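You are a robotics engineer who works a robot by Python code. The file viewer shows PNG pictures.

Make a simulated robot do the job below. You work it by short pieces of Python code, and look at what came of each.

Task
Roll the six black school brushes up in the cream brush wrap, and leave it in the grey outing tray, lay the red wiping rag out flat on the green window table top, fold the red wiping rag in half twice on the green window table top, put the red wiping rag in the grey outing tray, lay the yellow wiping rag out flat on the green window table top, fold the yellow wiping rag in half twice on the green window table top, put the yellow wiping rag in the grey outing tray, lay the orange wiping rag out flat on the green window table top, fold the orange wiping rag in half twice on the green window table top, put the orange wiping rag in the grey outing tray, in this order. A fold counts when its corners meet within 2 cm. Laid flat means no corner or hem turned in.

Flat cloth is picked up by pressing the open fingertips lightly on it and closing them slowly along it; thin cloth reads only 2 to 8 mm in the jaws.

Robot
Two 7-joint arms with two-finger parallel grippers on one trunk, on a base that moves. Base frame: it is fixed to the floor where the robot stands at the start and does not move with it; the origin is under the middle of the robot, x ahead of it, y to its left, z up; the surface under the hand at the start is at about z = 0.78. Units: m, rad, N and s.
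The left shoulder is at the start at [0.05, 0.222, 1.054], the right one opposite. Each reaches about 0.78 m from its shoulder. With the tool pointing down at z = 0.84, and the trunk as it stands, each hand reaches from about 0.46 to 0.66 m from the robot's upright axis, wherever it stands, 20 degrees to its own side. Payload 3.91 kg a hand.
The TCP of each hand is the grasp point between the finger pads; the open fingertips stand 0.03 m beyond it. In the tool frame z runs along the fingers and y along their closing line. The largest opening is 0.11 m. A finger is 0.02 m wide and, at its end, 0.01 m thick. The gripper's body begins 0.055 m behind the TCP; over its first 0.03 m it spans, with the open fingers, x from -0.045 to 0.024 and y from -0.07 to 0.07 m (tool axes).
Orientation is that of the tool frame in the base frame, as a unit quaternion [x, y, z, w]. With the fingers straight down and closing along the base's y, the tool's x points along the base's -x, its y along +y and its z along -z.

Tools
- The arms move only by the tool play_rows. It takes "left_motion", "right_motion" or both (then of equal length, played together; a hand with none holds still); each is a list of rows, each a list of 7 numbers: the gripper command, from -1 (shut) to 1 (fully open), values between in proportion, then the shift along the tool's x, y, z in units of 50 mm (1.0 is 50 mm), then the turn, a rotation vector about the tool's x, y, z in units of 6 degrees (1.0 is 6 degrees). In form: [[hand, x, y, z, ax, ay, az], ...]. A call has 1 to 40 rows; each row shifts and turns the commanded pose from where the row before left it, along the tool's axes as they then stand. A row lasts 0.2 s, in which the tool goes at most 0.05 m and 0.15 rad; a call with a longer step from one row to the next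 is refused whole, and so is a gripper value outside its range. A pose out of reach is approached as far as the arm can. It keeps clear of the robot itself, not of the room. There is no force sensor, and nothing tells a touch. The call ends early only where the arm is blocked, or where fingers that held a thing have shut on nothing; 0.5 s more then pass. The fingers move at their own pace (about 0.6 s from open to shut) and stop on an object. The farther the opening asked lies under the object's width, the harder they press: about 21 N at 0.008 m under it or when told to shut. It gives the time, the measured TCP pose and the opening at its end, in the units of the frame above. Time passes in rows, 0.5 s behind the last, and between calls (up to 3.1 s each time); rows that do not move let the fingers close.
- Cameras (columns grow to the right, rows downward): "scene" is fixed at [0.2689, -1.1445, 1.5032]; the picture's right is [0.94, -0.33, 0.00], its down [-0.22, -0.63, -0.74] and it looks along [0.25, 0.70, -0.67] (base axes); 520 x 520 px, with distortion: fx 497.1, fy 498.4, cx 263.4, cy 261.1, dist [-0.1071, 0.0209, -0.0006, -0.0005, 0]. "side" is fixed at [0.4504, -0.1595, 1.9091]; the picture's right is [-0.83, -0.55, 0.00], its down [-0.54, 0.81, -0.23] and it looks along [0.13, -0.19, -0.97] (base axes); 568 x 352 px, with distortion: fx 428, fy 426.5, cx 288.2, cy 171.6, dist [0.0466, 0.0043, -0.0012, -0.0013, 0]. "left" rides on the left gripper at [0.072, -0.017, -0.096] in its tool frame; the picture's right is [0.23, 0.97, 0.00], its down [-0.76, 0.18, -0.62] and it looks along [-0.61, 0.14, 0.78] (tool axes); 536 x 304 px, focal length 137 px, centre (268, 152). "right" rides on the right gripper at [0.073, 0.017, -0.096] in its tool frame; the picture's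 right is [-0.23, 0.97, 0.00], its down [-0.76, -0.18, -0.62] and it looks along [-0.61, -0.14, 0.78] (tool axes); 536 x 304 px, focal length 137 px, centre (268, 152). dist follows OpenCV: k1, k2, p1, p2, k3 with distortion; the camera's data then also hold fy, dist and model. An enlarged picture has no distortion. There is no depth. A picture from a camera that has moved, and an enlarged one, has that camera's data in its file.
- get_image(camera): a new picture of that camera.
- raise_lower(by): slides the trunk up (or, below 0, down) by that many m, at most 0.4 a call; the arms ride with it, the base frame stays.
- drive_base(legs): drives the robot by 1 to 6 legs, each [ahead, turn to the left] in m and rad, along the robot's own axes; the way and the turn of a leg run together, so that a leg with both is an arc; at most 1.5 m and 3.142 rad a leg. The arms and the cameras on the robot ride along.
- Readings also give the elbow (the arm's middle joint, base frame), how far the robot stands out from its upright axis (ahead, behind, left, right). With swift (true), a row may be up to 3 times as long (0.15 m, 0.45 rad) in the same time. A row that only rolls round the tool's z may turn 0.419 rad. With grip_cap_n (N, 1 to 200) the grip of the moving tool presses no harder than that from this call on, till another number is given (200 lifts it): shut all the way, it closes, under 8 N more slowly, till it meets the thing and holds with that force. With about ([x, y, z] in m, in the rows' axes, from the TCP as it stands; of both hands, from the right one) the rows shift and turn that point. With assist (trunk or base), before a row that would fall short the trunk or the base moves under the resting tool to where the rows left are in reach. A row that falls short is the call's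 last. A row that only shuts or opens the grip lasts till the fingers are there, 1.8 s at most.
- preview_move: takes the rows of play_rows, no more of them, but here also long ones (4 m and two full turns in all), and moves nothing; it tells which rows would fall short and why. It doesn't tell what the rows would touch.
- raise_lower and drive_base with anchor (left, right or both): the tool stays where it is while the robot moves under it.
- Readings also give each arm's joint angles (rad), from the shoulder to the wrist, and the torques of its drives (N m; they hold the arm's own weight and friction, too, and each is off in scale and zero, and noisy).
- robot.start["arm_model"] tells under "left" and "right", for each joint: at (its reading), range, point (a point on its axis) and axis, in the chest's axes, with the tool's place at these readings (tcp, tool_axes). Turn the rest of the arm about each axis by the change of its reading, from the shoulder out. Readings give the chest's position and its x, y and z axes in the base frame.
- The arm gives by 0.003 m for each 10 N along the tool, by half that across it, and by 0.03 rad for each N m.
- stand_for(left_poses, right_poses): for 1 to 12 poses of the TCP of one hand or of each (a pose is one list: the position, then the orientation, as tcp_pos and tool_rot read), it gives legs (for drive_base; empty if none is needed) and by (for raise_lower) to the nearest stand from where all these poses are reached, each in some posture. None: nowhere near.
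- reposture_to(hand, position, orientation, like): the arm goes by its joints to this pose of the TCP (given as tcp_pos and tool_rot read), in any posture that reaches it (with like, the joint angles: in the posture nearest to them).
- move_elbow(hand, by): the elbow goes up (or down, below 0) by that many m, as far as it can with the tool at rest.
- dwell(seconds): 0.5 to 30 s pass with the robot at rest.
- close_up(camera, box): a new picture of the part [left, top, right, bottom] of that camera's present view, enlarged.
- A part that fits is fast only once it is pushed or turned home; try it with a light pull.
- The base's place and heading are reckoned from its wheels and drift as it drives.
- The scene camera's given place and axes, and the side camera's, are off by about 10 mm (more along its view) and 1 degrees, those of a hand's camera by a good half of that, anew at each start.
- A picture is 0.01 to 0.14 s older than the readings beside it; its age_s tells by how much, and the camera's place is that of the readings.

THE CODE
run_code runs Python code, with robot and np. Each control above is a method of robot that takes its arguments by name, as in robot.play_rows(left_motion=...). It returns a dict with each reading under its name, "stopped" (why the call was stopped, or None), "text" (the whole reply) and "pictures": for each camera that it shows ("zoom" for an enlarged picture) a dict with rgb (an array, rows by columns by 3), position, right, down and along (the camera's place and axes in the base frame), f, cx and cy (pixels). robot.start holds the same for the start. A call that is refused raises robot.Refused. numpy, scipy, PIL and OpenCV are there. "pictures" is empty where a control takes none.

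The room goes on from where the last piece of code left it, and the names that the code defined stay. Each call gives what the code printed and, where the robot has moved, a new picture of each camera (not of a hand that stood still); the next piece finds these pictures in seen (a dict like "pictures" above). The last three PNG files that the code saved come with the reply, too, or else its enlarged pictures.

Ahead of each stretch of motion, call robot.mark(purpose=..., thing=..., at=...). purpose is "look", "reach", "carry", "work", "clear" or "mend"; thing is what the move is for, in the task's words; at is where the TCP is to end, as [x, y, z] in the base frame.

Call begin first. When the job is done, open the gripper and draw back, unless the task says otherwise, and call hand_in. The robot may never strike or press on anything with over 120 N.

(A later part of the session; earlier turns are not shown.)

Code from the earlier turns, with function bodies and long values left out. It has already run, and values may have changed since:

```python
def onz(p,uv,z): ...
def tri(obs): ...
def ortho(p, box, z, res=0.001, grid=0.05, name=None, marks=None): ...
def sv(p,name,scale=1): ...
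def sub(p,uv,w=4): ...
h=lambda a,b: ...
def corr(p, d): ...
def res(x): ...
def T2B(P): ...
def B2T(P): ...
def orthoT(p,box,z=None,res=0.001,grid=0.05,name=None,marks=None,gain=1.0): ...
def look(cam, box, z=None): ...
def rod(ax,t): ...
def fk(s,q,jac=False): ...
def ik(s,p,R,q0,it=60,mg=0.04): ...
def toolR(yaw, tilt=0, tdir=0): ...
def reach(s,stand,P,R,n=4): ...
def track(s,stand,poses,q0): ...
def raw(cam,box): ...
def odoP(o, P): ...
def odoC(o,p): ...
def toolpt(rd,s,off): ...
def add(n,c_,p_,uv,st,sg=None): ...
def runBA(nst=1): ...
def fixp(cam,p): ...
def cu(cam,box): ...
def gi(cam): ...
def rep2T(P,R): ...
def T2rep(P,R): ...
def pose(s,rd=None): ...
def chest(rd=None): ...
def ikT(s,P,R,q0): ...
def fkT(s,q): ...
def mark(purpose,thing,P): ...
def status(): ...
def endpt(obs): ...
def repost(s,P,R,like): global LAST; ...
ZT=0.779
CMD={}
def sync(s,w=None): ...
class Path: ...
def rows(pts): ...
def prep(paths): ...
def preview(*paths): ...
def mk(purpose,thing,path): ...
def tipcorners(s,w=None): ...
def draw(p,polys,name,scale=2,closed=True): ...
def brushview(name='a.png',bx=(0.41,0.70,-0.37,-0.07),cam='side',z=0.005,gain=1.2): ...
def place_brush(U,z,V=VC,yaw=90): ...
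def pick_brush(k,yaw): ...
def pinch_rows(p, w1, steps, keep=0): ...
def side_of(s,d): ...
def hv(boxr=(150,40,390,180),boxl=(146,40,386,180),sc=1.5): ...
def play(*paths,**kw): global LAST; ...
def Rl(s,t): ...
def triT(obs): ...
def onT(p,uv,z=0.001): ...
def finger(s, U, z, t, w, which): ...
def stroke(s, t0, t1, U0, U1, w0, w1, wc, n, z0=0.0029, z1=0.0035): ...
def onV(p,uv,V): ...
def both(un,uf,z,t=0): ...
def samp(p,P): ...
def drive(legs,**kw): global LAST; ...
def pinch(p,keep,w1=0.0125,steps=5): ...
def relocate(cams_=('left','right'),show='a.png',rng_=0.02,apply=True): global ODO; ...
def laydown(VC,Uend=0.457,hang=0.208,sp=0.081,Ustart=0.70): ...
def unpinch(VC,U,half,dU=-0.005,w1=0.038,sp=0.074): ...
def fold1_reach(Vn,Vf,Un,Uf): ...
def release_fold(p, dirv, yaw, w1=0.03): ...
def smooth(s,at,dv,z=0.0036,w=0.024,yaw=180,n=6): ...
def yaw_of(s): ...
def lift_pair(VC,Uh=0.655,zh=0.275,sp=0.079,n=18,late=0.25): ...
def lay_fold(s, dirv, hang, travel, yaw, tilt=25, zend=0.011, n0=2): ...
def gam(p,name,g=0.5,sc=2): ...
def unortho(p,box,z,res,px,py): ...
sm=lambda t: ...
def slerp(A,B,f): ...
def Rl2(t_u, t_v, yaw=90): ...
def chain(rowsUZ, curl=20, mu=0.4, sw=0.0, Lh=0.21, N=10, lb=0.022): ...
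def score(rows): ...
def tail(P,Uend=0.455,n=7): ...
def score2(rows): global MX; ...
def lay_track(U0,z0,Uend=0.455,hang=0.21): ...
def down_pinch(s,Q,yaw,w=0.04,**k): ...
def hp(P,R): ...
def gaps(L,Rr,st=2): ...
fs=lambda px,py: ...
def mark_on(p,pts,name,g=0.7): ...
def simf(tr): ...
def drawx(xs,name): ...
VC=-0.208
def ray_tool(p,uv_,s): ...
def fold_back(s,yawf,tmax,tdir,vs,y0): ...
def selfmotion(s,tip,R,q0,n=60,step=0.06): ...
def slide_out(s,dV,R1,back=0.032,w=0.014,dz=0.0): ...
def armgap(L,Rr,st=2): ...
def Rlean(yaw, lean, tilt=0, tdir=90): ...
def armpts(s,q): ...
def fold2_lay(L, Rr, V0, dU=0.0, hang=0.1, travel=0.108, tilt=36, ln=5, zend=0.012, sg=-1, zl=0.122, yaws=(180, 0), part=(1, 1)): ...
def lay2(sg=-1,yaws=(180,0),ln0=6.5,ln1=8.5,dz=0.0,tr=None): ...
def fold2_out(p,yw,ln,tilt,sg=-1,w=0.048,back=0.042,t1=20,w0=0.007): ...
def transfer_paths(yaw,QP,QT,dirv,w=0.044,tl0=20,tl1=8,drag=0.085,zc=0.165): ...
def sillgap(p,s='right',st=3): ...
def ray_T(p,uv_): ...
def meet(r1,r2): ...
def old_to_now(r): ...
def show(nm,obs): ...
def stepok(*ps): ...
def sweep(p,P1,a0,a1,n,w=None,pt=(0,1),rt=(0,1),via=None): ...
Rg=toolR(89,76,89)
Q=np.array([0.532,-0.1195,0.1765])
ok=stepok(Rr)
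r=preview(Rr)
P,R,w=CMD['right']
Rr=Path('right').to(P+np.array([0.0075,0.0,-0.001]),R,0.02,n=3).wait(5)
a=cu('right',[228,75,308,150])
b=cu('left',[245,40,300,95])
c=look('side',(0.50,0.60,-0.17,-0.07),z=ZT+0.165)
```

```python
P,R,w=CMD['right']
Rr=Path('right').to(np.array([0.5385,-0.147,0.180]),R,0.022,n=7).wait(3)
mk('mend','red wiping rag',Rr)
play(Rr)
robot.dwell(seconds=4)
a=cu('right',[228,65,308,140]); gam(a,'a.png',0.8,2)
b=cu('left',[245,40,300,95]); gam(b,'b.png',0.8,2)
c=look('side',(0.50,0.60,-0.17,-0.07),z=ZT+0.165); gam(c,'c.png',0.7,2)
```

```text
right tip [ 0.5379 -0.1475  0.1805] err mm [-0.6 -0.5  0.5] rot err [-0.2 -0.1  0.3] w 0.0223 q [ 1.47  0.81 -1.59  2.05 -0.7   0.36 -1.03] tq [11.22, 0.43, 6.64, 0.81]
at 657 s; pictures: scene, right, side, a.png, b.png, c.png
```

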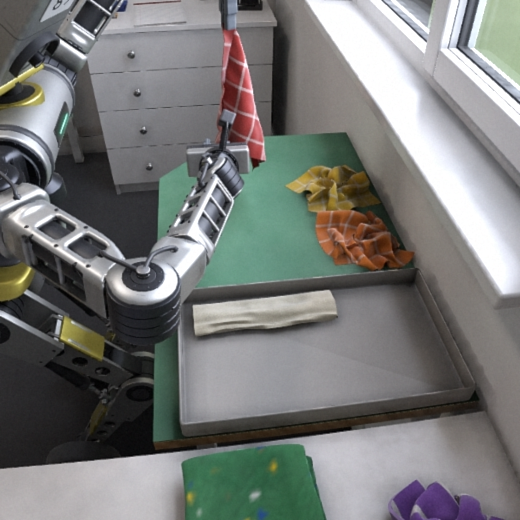

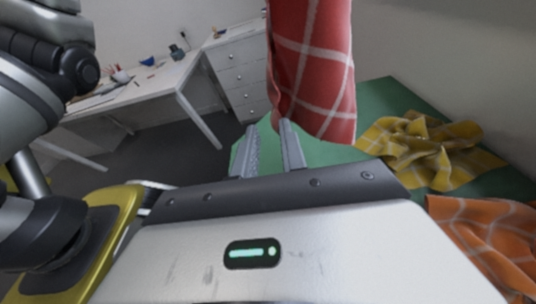

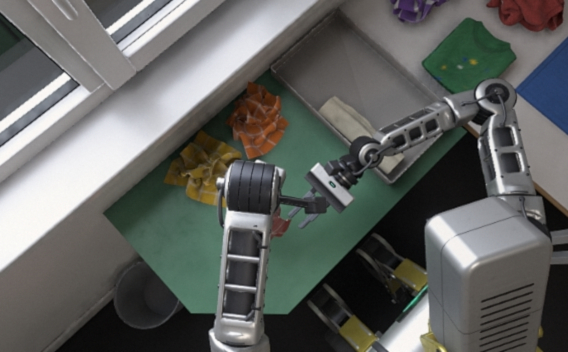

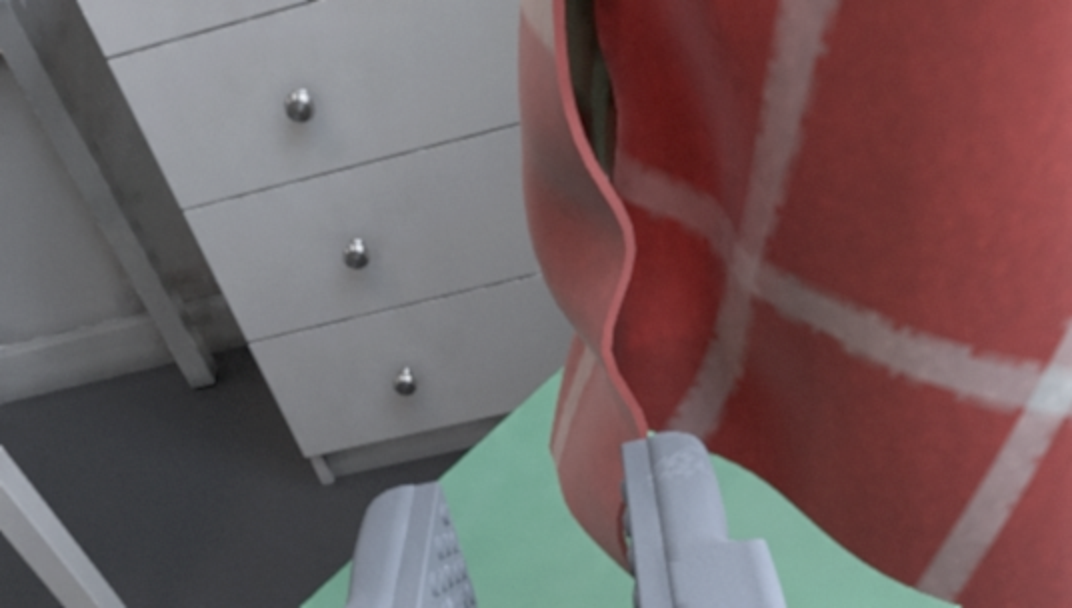

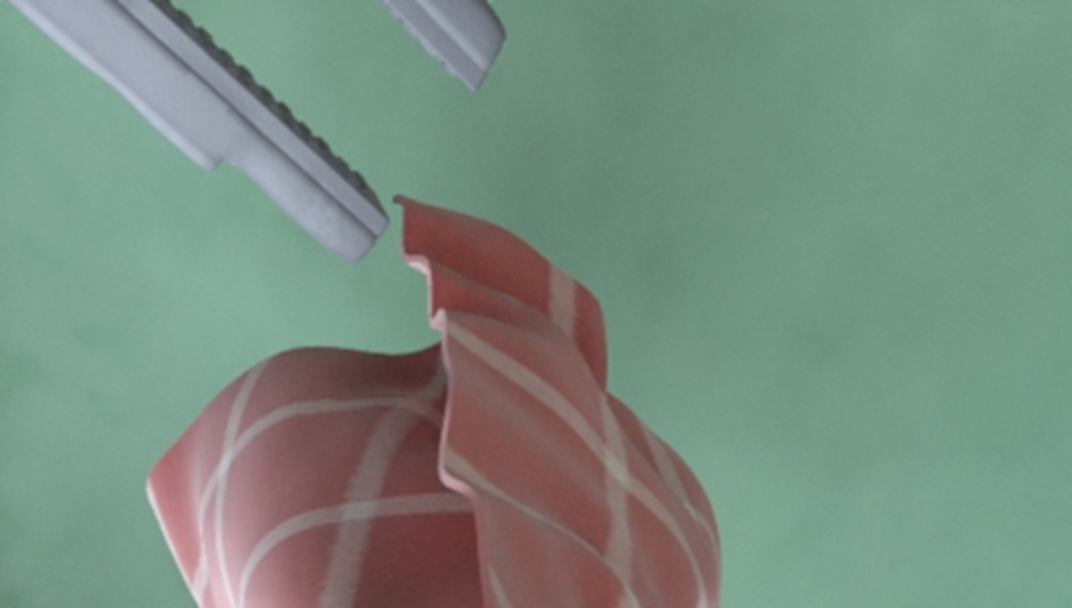

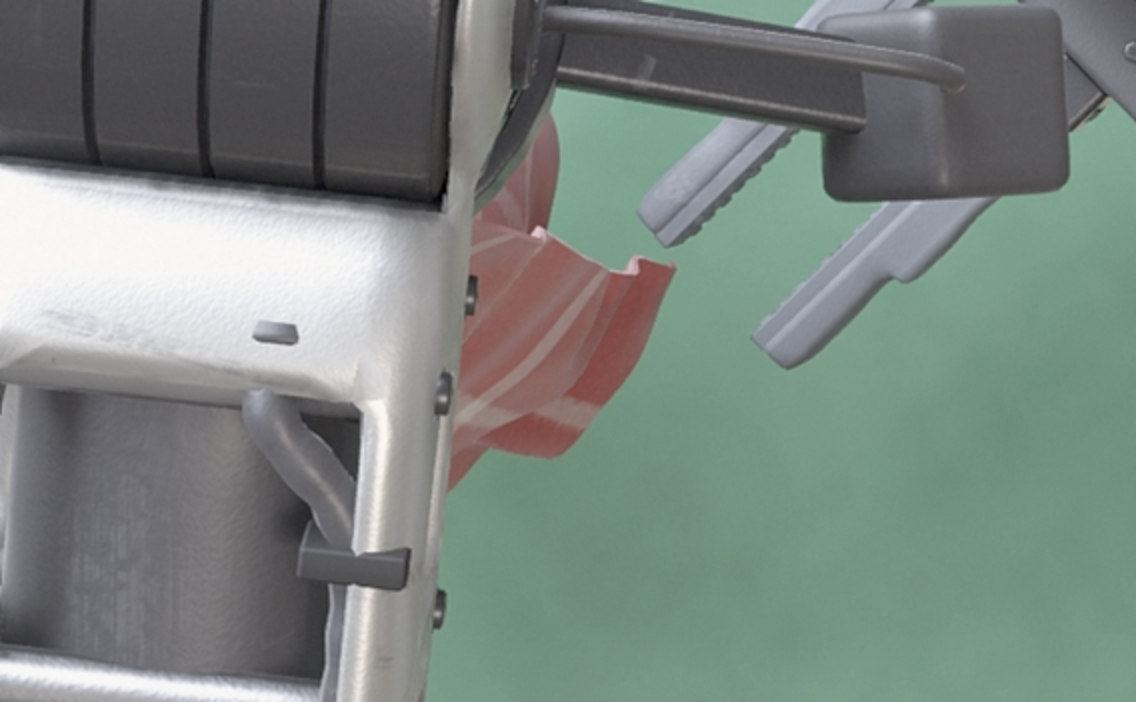

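```python
res=[]
for k in range(5):
    b=cu('left',[245,40,300,95]); res.append(b['rgb'])
    robot.dwell(seconds=0.7)
from PIL import Image
Image.fromarray(np.vstack([np.hstack([x[40:220,130:400] for x in res[:3]]),np.hstack([x[40:220,130:400] for x in res[3:]]+[res[-1][40:220,130:400]*0])])).save('m.png')
a=cu('right',[228,65,308,140]); gam(a,'a.png',0.8,2)
b=cu('left',[245,40,300,95]); gam(b,'b.png',0.8,2)
```

```text
at 661 s; pictures: scene, side, m.png, a.png, b.png
```

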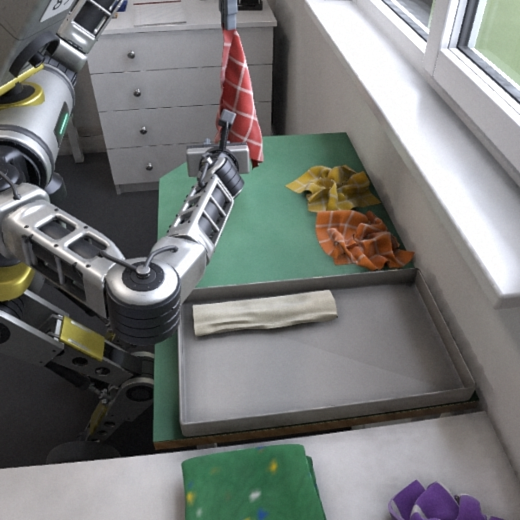

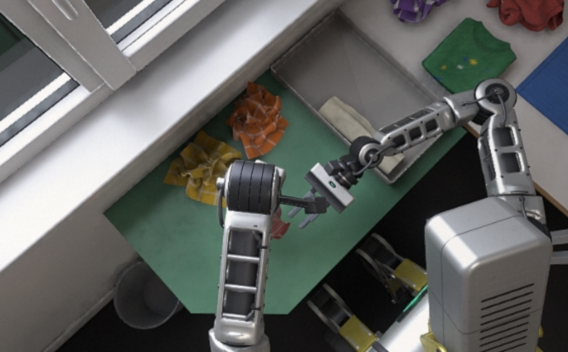

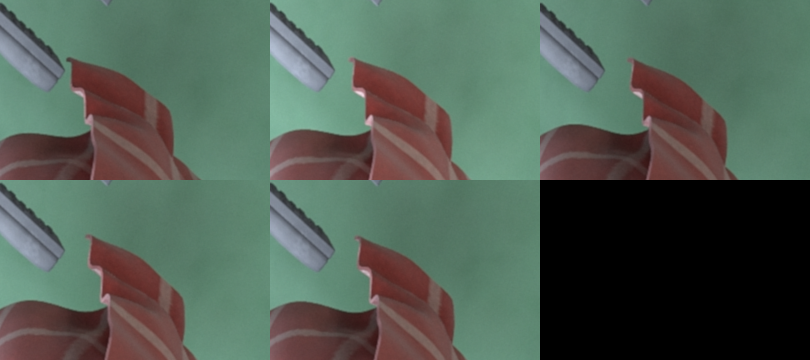

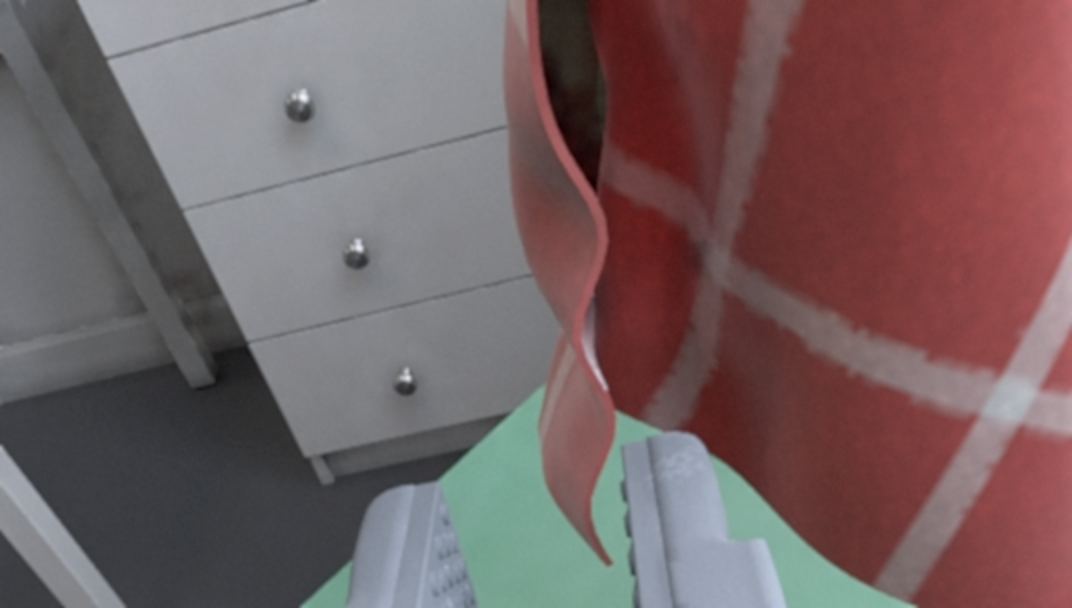

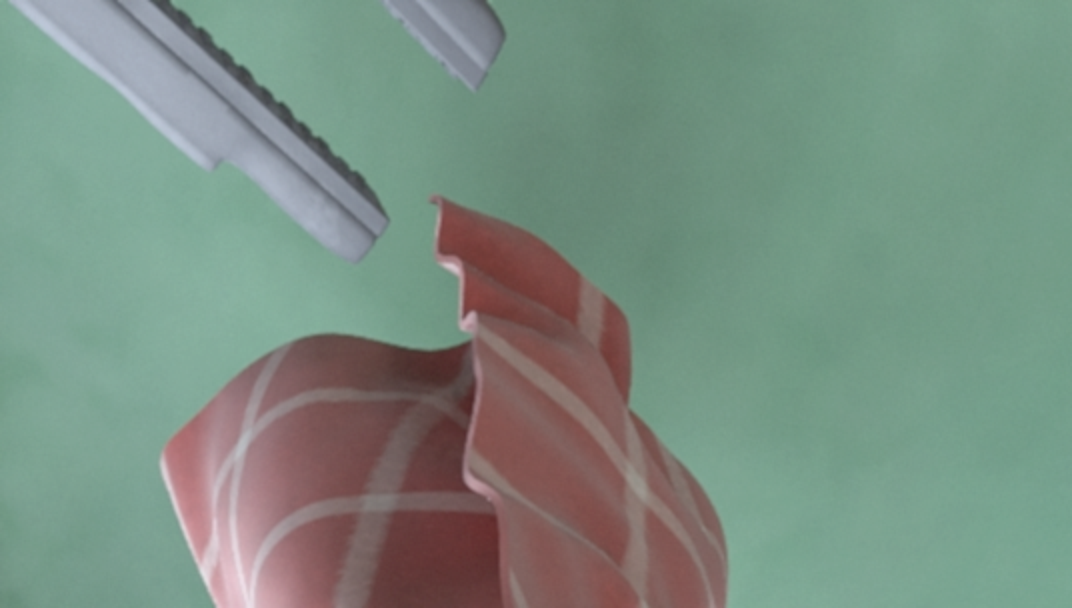

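```python
X,e=triT([(a,h(610,564)),(b,h(434,198))]); print(X,e, triT([(a,h(612,420)),(b,h(440,260))]))
P,R,w=CMD['right']
Q=np.array([X[0]+0.001,X[1]+0.018,X[2]+0.009])
print(Q)
Rr=Path('right').to(np.array([Q[0],P[1]+0.001,P[2]]),R,0.024,n=2,ease=False).to(Q,R,0.024,n=5)
mk('reach','red wiping rag',Rr)
play(Rr)
a=cu('right',[228,75,308,150]); gam(a,'a.png',0.8,2)
b=cu('left',[245,40,300,95]); gam(b,'b.png',0.8,2)
c=look('side',(0.50,0.60,-0.17,-0.07),z=ZT+0.165); gam(c,'c.png',0.7,2)
```

```text
[ 0.5439 -0.1404  0.1658] [0.0001 0.0001] (array([ 0.5488, -0.1343,  0.1869]), array([0.0003, 0.0003]))
[ 0.5449 -0.1224  0.1748]
right tip [ 0.5446 -0.1227  0.1754] err mm [-0.3 -0.3  0.6] rot err [-0.2 -0.1  0.3] w 0.0223 q [ 1.48  0.72 -1.62  1.99 -0.72  0.32 -1.01] tq [12.02, 0.19, 6.61, 1.13]
at 662 s; pictures: scene, right, side, a.png, b.png, c.png
```

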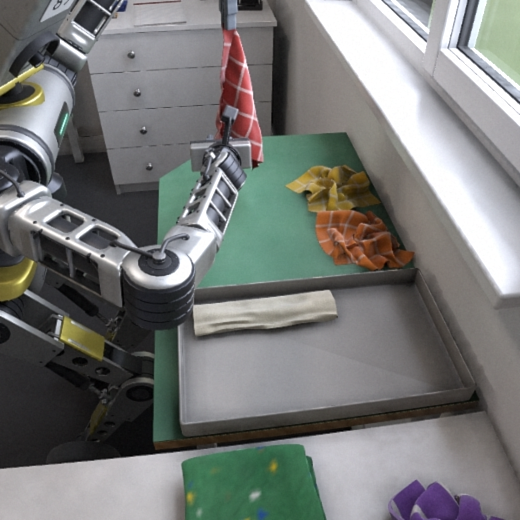

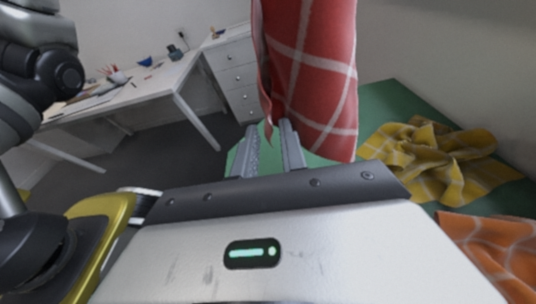

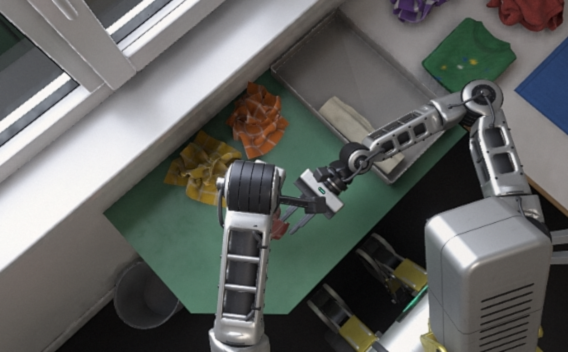

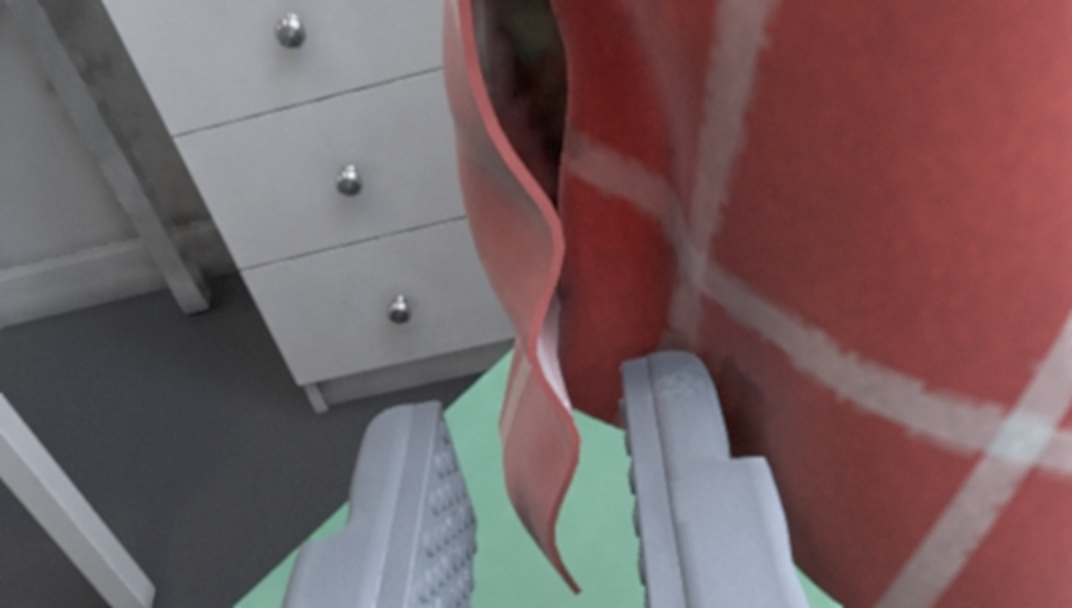

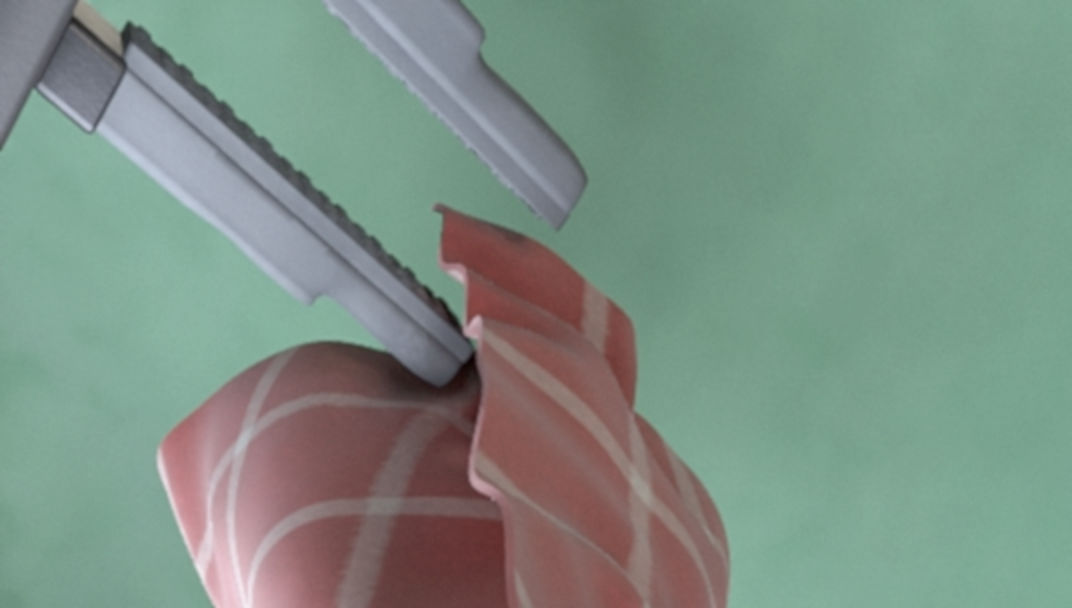

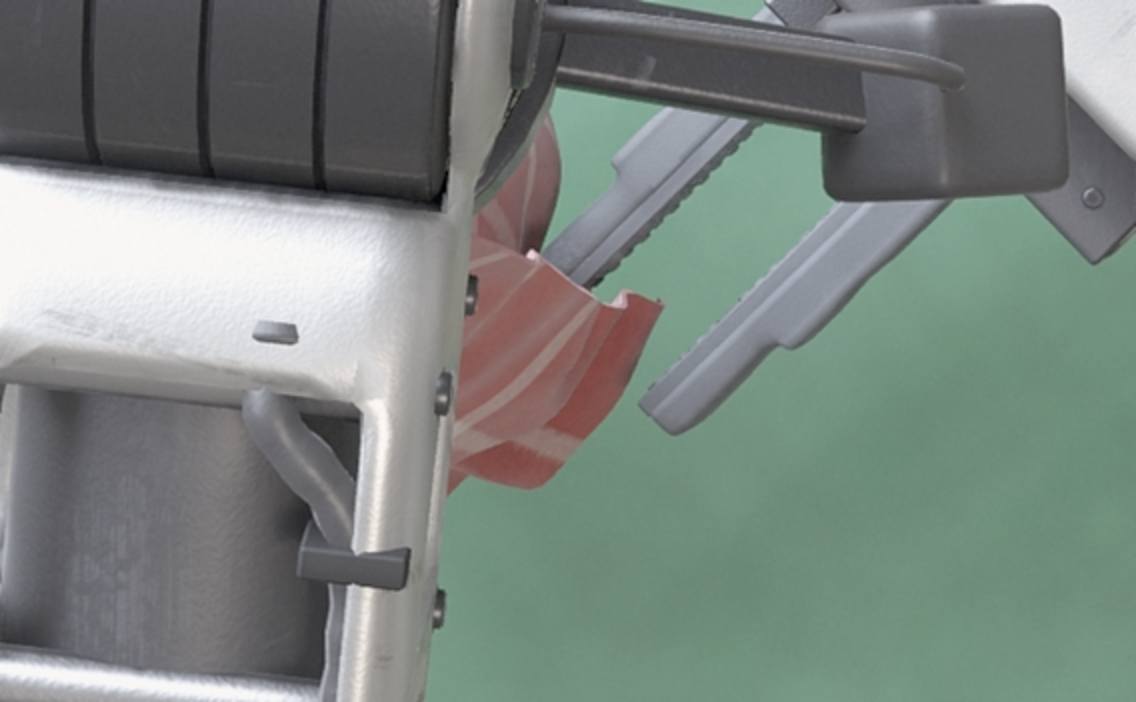

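```python
P,R,w=CMD['right']
Rr=Path('right').to(P+np.array([-0.001,0.0025,0]),R,0.014,n=2,ease=False).grip(0.0,1).wait(1)
mk('reach','red wiping rag',Rr)
play(Rr)
a=cu('right',[228,75,308,150]); gam(a,'a.png',0.8,2)
b=cu('left',[245,40,300,95]); gam(b,'b.png',0.8,2)
c=look('side',(0.50,0.60,-0.17,-0.07),z=ZT+0.165); gam(c,'c.png',0.7,2)
```

```text
right tip [ 0.5438 -0.1204  0.1755] err mm [-0.1 -0.5  0.7] rot err [-0.2 -0.1  0.3] w 0.0019 q [ 1.48  0.71 -1.62  1.99 -0.72  0.31 -1.  ] tq [11.56, 0.15, 7.17, 1.01]
at 664 s; pictures: scene, right, side, a.png, b.png, c.png
```

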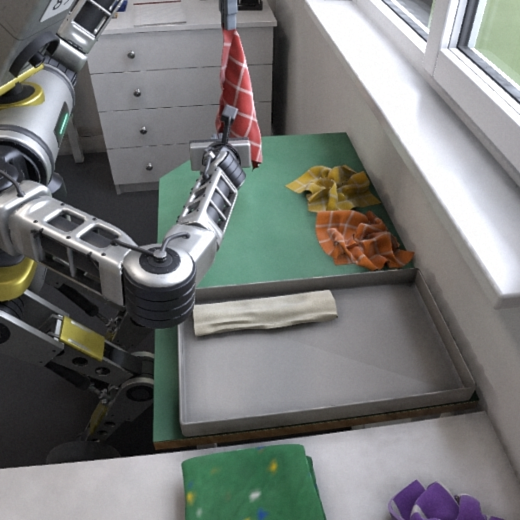

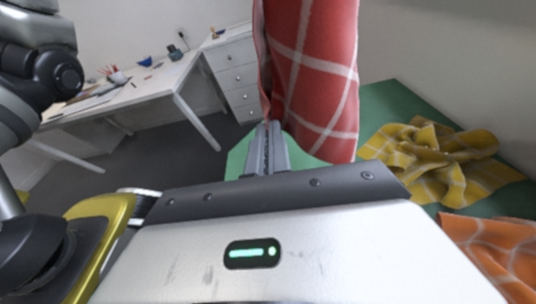

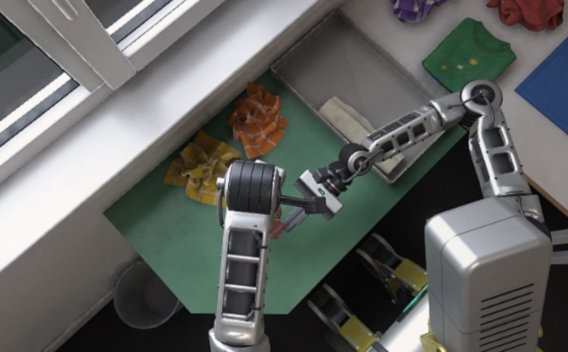

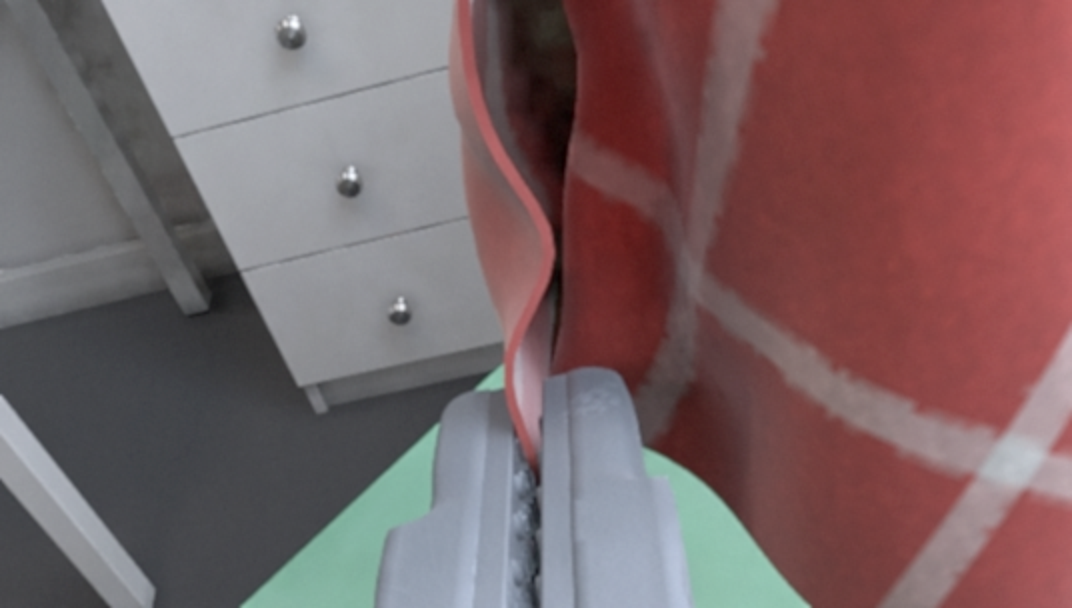

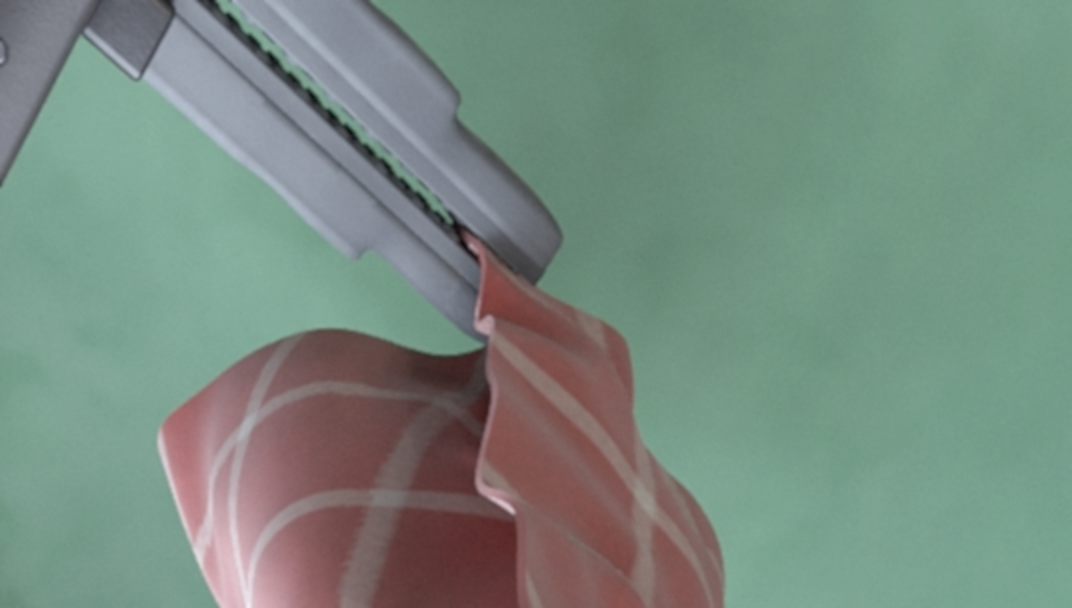

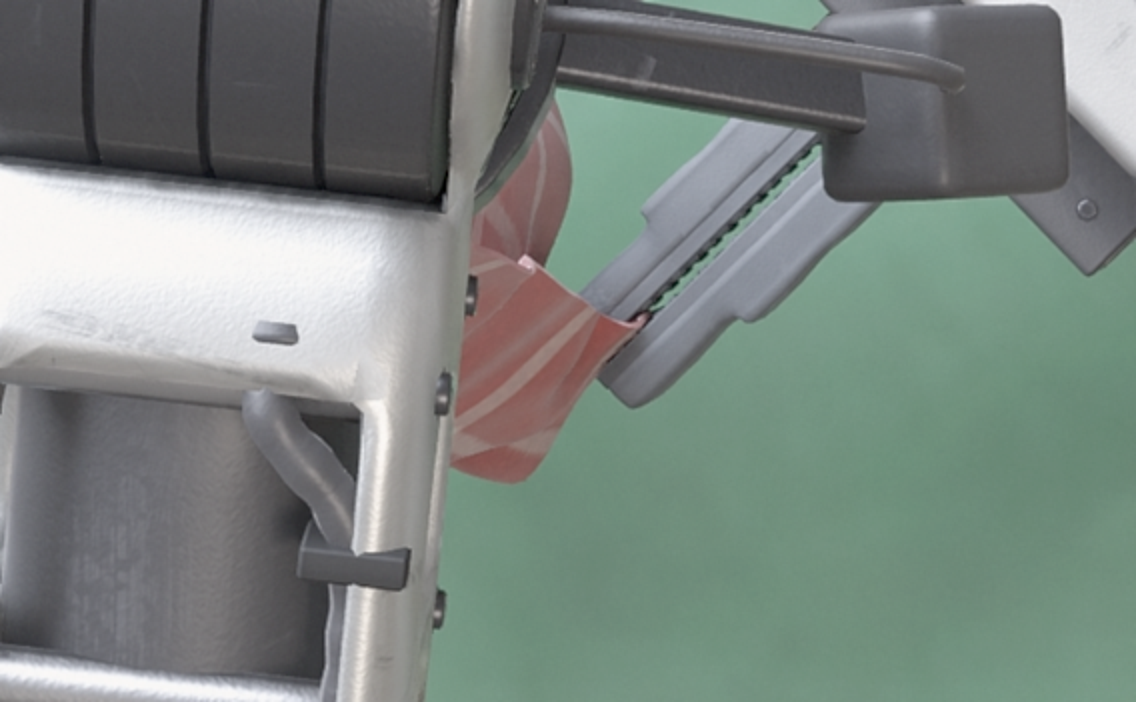

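```python
print(np.round(lay_track(0.655,0.275),3).tolist())
print(np.round(lay_track(0.665,0.285,0.455,0.232),3).tolist())
L=Path('left'); sweep(L,(0.645,VC+0.106,0.30),(205,0,262),(262,35,262),18,pt=(0.1,1))
Rr=Path('right'); sweep(Rr,(0.645,VC-0.106,0.30),(89,76,89),(90,8,89),18,via=(0.56,-0.27,0.19))
print([round(float(np.linalg.norm(x[0]-y[0])),3) for x,y in zip(L.pts,Rr.pts)])
ok=stepok(L,Rr); r=preview(L,Rr); print(r['text'][:200]); armgap(L,Rr,3); sillgap(Rr); sillgap(L,'left')
```

```text
[[0.675, 0.252], [0.7, 0.23], [0.705, 0.222], [0.661, 0.203], [0.62, 0.177], [0.582, 0.148], [0.559, 0.134], [0.538, 0.119], [0.519, 0.104], [0.503, 0.088], [0.488, 0.072], [0.475, 0.056], [0.464, 0.039], [0.455, 0.022]]
[[0.68, 0.268], [0.7, 0.252], [0.705, 0.244], [0.661, 0.225], [0.62, 0.199], [0.582, 0.17], [0.559, 0.153], [0.538, 0.136], [0.519, 0.118], [0.503, 0.1], [0.488, 0.081], [0.475, 0.062], [0.464, 0.042], [0.455, 0.022]]
[0.218, 0.218, 0.218, 0.217, 0.215, 0.212, 0.209, 0.206, 0.203, 0.201, 0.199, 0.199, 0.2, 0.201, 0.204, 0.207, 0.209, 0.211, 0.212]
max step 0.08 0.021
18 rows: every row is in reach
every row is in reach
(0, 187, (0.48)) (3, 181, (0.48)) (6, 165, (0.47)) (9, 153, (0.45)) (12, 139, (0.47)) (15, 126, (0.46)) (18, 124, (0.45))
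[ 2.15  0.58 -1.86  1.21  2.55 -1.49  2.06] [ 2.28  0.39 -1.94  1.18 -0.85  1.66 -0.82]
sill/wall [(0, 247, 308), (3, 243, 305), (6, 233, 295), (9, 212, 274), (12, 187, 246), (15, 178, 218), (18, 178, 206)] [ 2.28  0.39 -1.94  1.18 -0.85  1.66 -0.82]
sill/wall [(0, 302, 288), (3, 298, 282), (6, 275, 262), (9, 240, 238), (12, 201, 214), (15, 169, 198), (18, 156, 192)] [ 2.15  0.58 -1.86  1.21  2.55 -1.49  2.06]
at 664 s; pictures: scene, side
```

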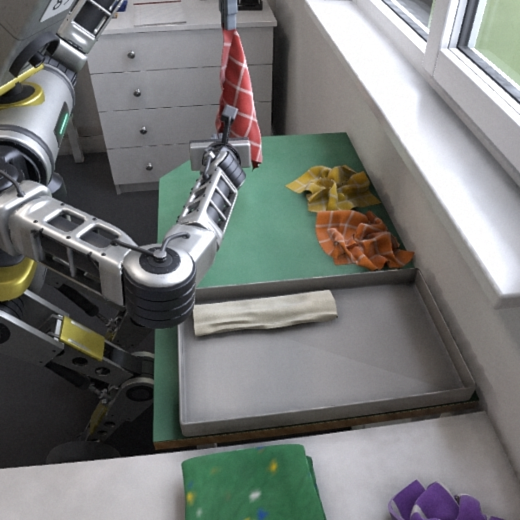

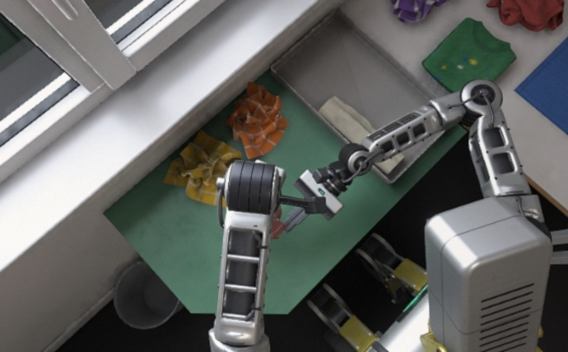

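```python
L=Path('left'); sweep(L,(0.645,VC+0.106,0.30),(205,0,262),(262,35,262),17,pt=(0.15,1))
Rr=Path('right'); sweep(Rr,(0.645,VC-0.106,0.30),(89,76,89),(90,8,89),17,via=(0.57,-0.26,0.215))
ds=[round(float(np.linalg.norm(x[0]-y[0])),3) for x,y in zip(L.pts,Rr.pts)]; print(ds)
ok=stepok(L,Rr); r=preview(L,Rr); print(r['text'][:100])
if ok and 'every row' in r['text'] and max(ds)<0.2195:
    mk('work','red wiping rag',Rr)
    play(L,Rr)
    a=cu('right',[168,0,368,170]); gam(a,'a.png',0.8,2)
    b=cu('left',[168,0,368,170]); gam(b,'b.png',0.8,2)
    c=cu('scene',[200,30,360,270]); gam(c,'c.png',0.7,2)
```

```text
[0.218, 0.218, 0.216, 0.214, 0.21, 0.205, 0.2, 0.195, 0.192, 0.19, 0.19, 0.192, 0.195, 0.2, 0.204, 0.208, 0.211, 0.212]
max step 0.085 0.022
17 rows: every row is in reach
every row is in reach
left tip [ 0.645  -0.1019  0.3008] err mm [-0.   0.1  0.8] rot err [-0.  -0.2  0.1] w 0.0019 q [ 2.12  0.59 -1.8   1.21  2.51 -1.5   2.09] tq [12.01, -0.62, 5.46, -2.44]
right tip [ 0.6449 -0.3144  0.3011] err mm [-0.1 -0.4  1.1] rot err [-0.   0.2  0.1] w 0.0019 q [ 2.26  0.39 -1.91  1.17 -0.87  1.68 -0.82] tq [13.58, -0.03, 4.57, -2.1]
at 668 s; pictures: scene, right, left, side, a.png, b.png, c.png
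```

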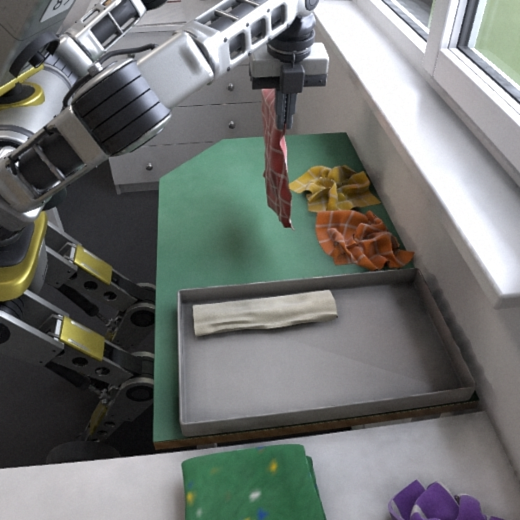

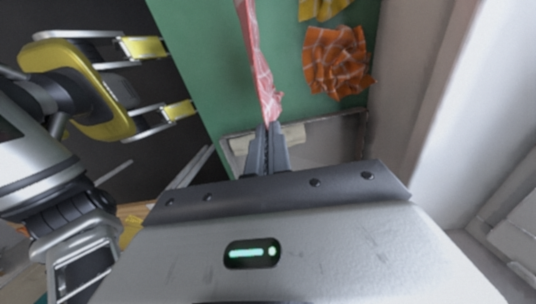

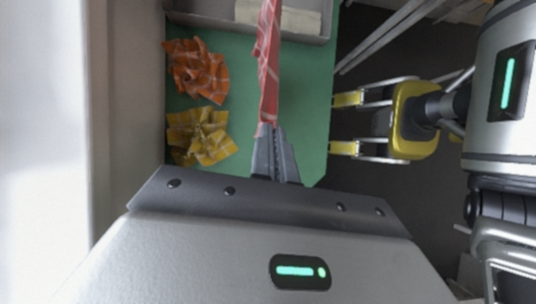

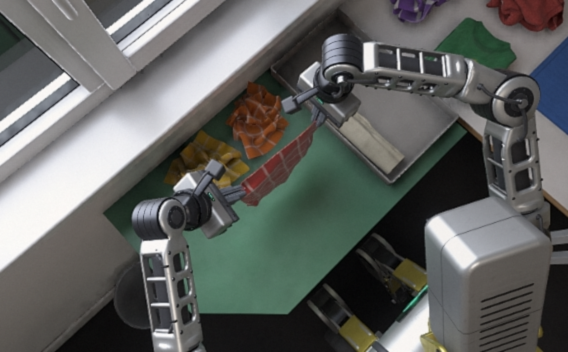

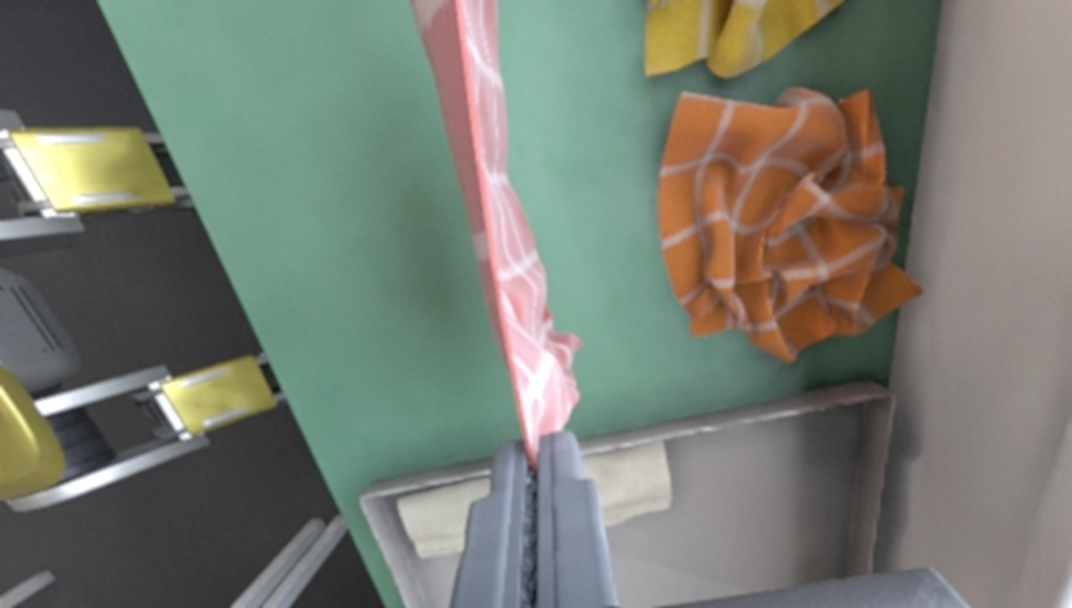

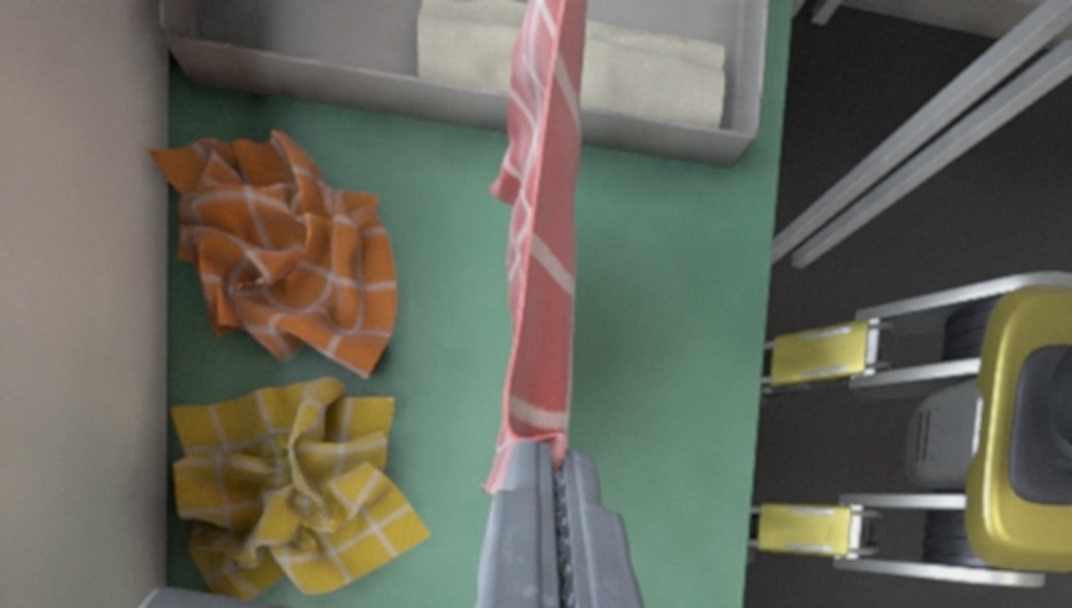

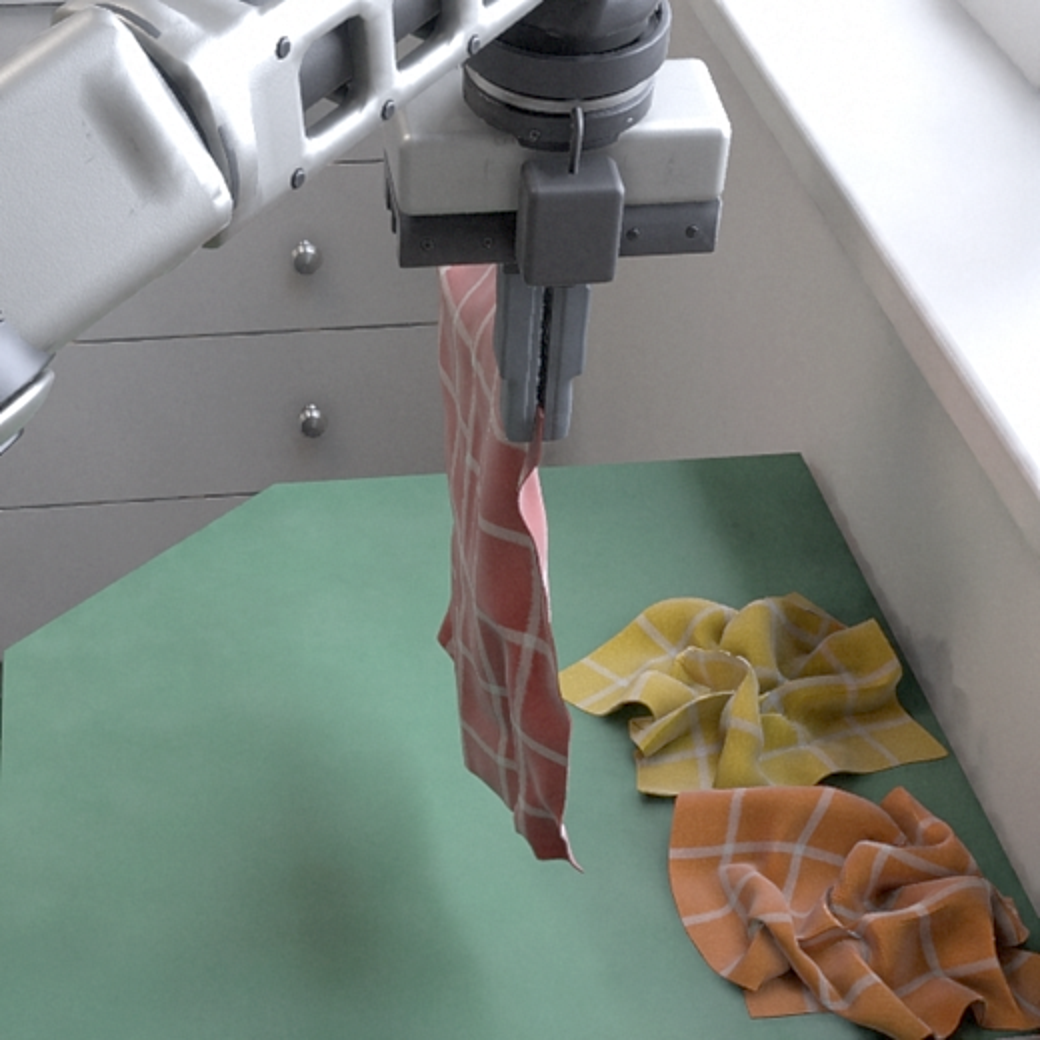

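```python
a=cu('left',[228,85,308,160]); gam(a,'a.png',0.8,2)
c=look('side',(0.58,0.70,-0.34,-0.07),z=ZT+0.28); gam(c,'c.png',0.7,2)
tk=lay_track(0.645,0.30,0.455,0.232)
tk=[(0.668,0.281),(0.69,0.262),(0.703,0.25),(0.70,0.242),(0.661,0.225),(0.62,0.199),(0.582,0.17),(0.559,0.153),(0.538,0.136),(0.519,0.118),(0.503,0.1),(0.488,0.081),(0.475,0.062),(0.464,0.042),(0.455,0.024),(0.449,0.014),(0.446,0.012)]
L=Path('left');Rr=Path('right')
for i,(u,z) in enumerate(tk):
    f=min(1,(i+1)/5)
    sp=0.106+0.003*f
    L.add(np.array([u,VC+sp,z+0.002]),toolR(262+0*f,35+15*f,262),0)
    Rr.add(np.array([u,VC-sp,z-0.002*f]),toolR(90,8,89),0)
ok=stepok(L,Rr); r=preview(L,Rr); print(r['text'][:300]); armgap(L,Rr,3); sillgap(Rr); sillgap(L,'left')
```

```text
max step 0.052 0.049
17 rows: every row is in reach
every row is in reach
(0, 124, (0.45)) (3, 150, (0.4)) (6, 168, (0.35)) (9, 168, (0.28)) (12, 168, (0.23)) (15, 168, (0.17)) (17, 168, (0.16))
[ 1.59  1.21 -2.07  2.21  2.18 -0.64  1.89] [ 2.06  0.65 -2.29  2.37 -1.58  0.88  0.02]
sill/wall [(0, 178, 206), (3, 102, 148), (6, 169, 231), (9, 251, 313), (12, 302, 363), (15, 343, 396), (17, 355, 405)] [ 2.06  0.65 -2.29  2.37 -1.58  0.88  0.02]
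sill/wall [(0, 156, 192), (3, 78, 133), (6, 152, 214), (9, 237, 296), (12, 293, 346), (15, 339, 379), (17, 351, 388)] [ 1.59  1.21 -2.07  2.21  2.18 -0.64  1.89]
at 670 s; pictures: scene, side, a.png, c.png
```

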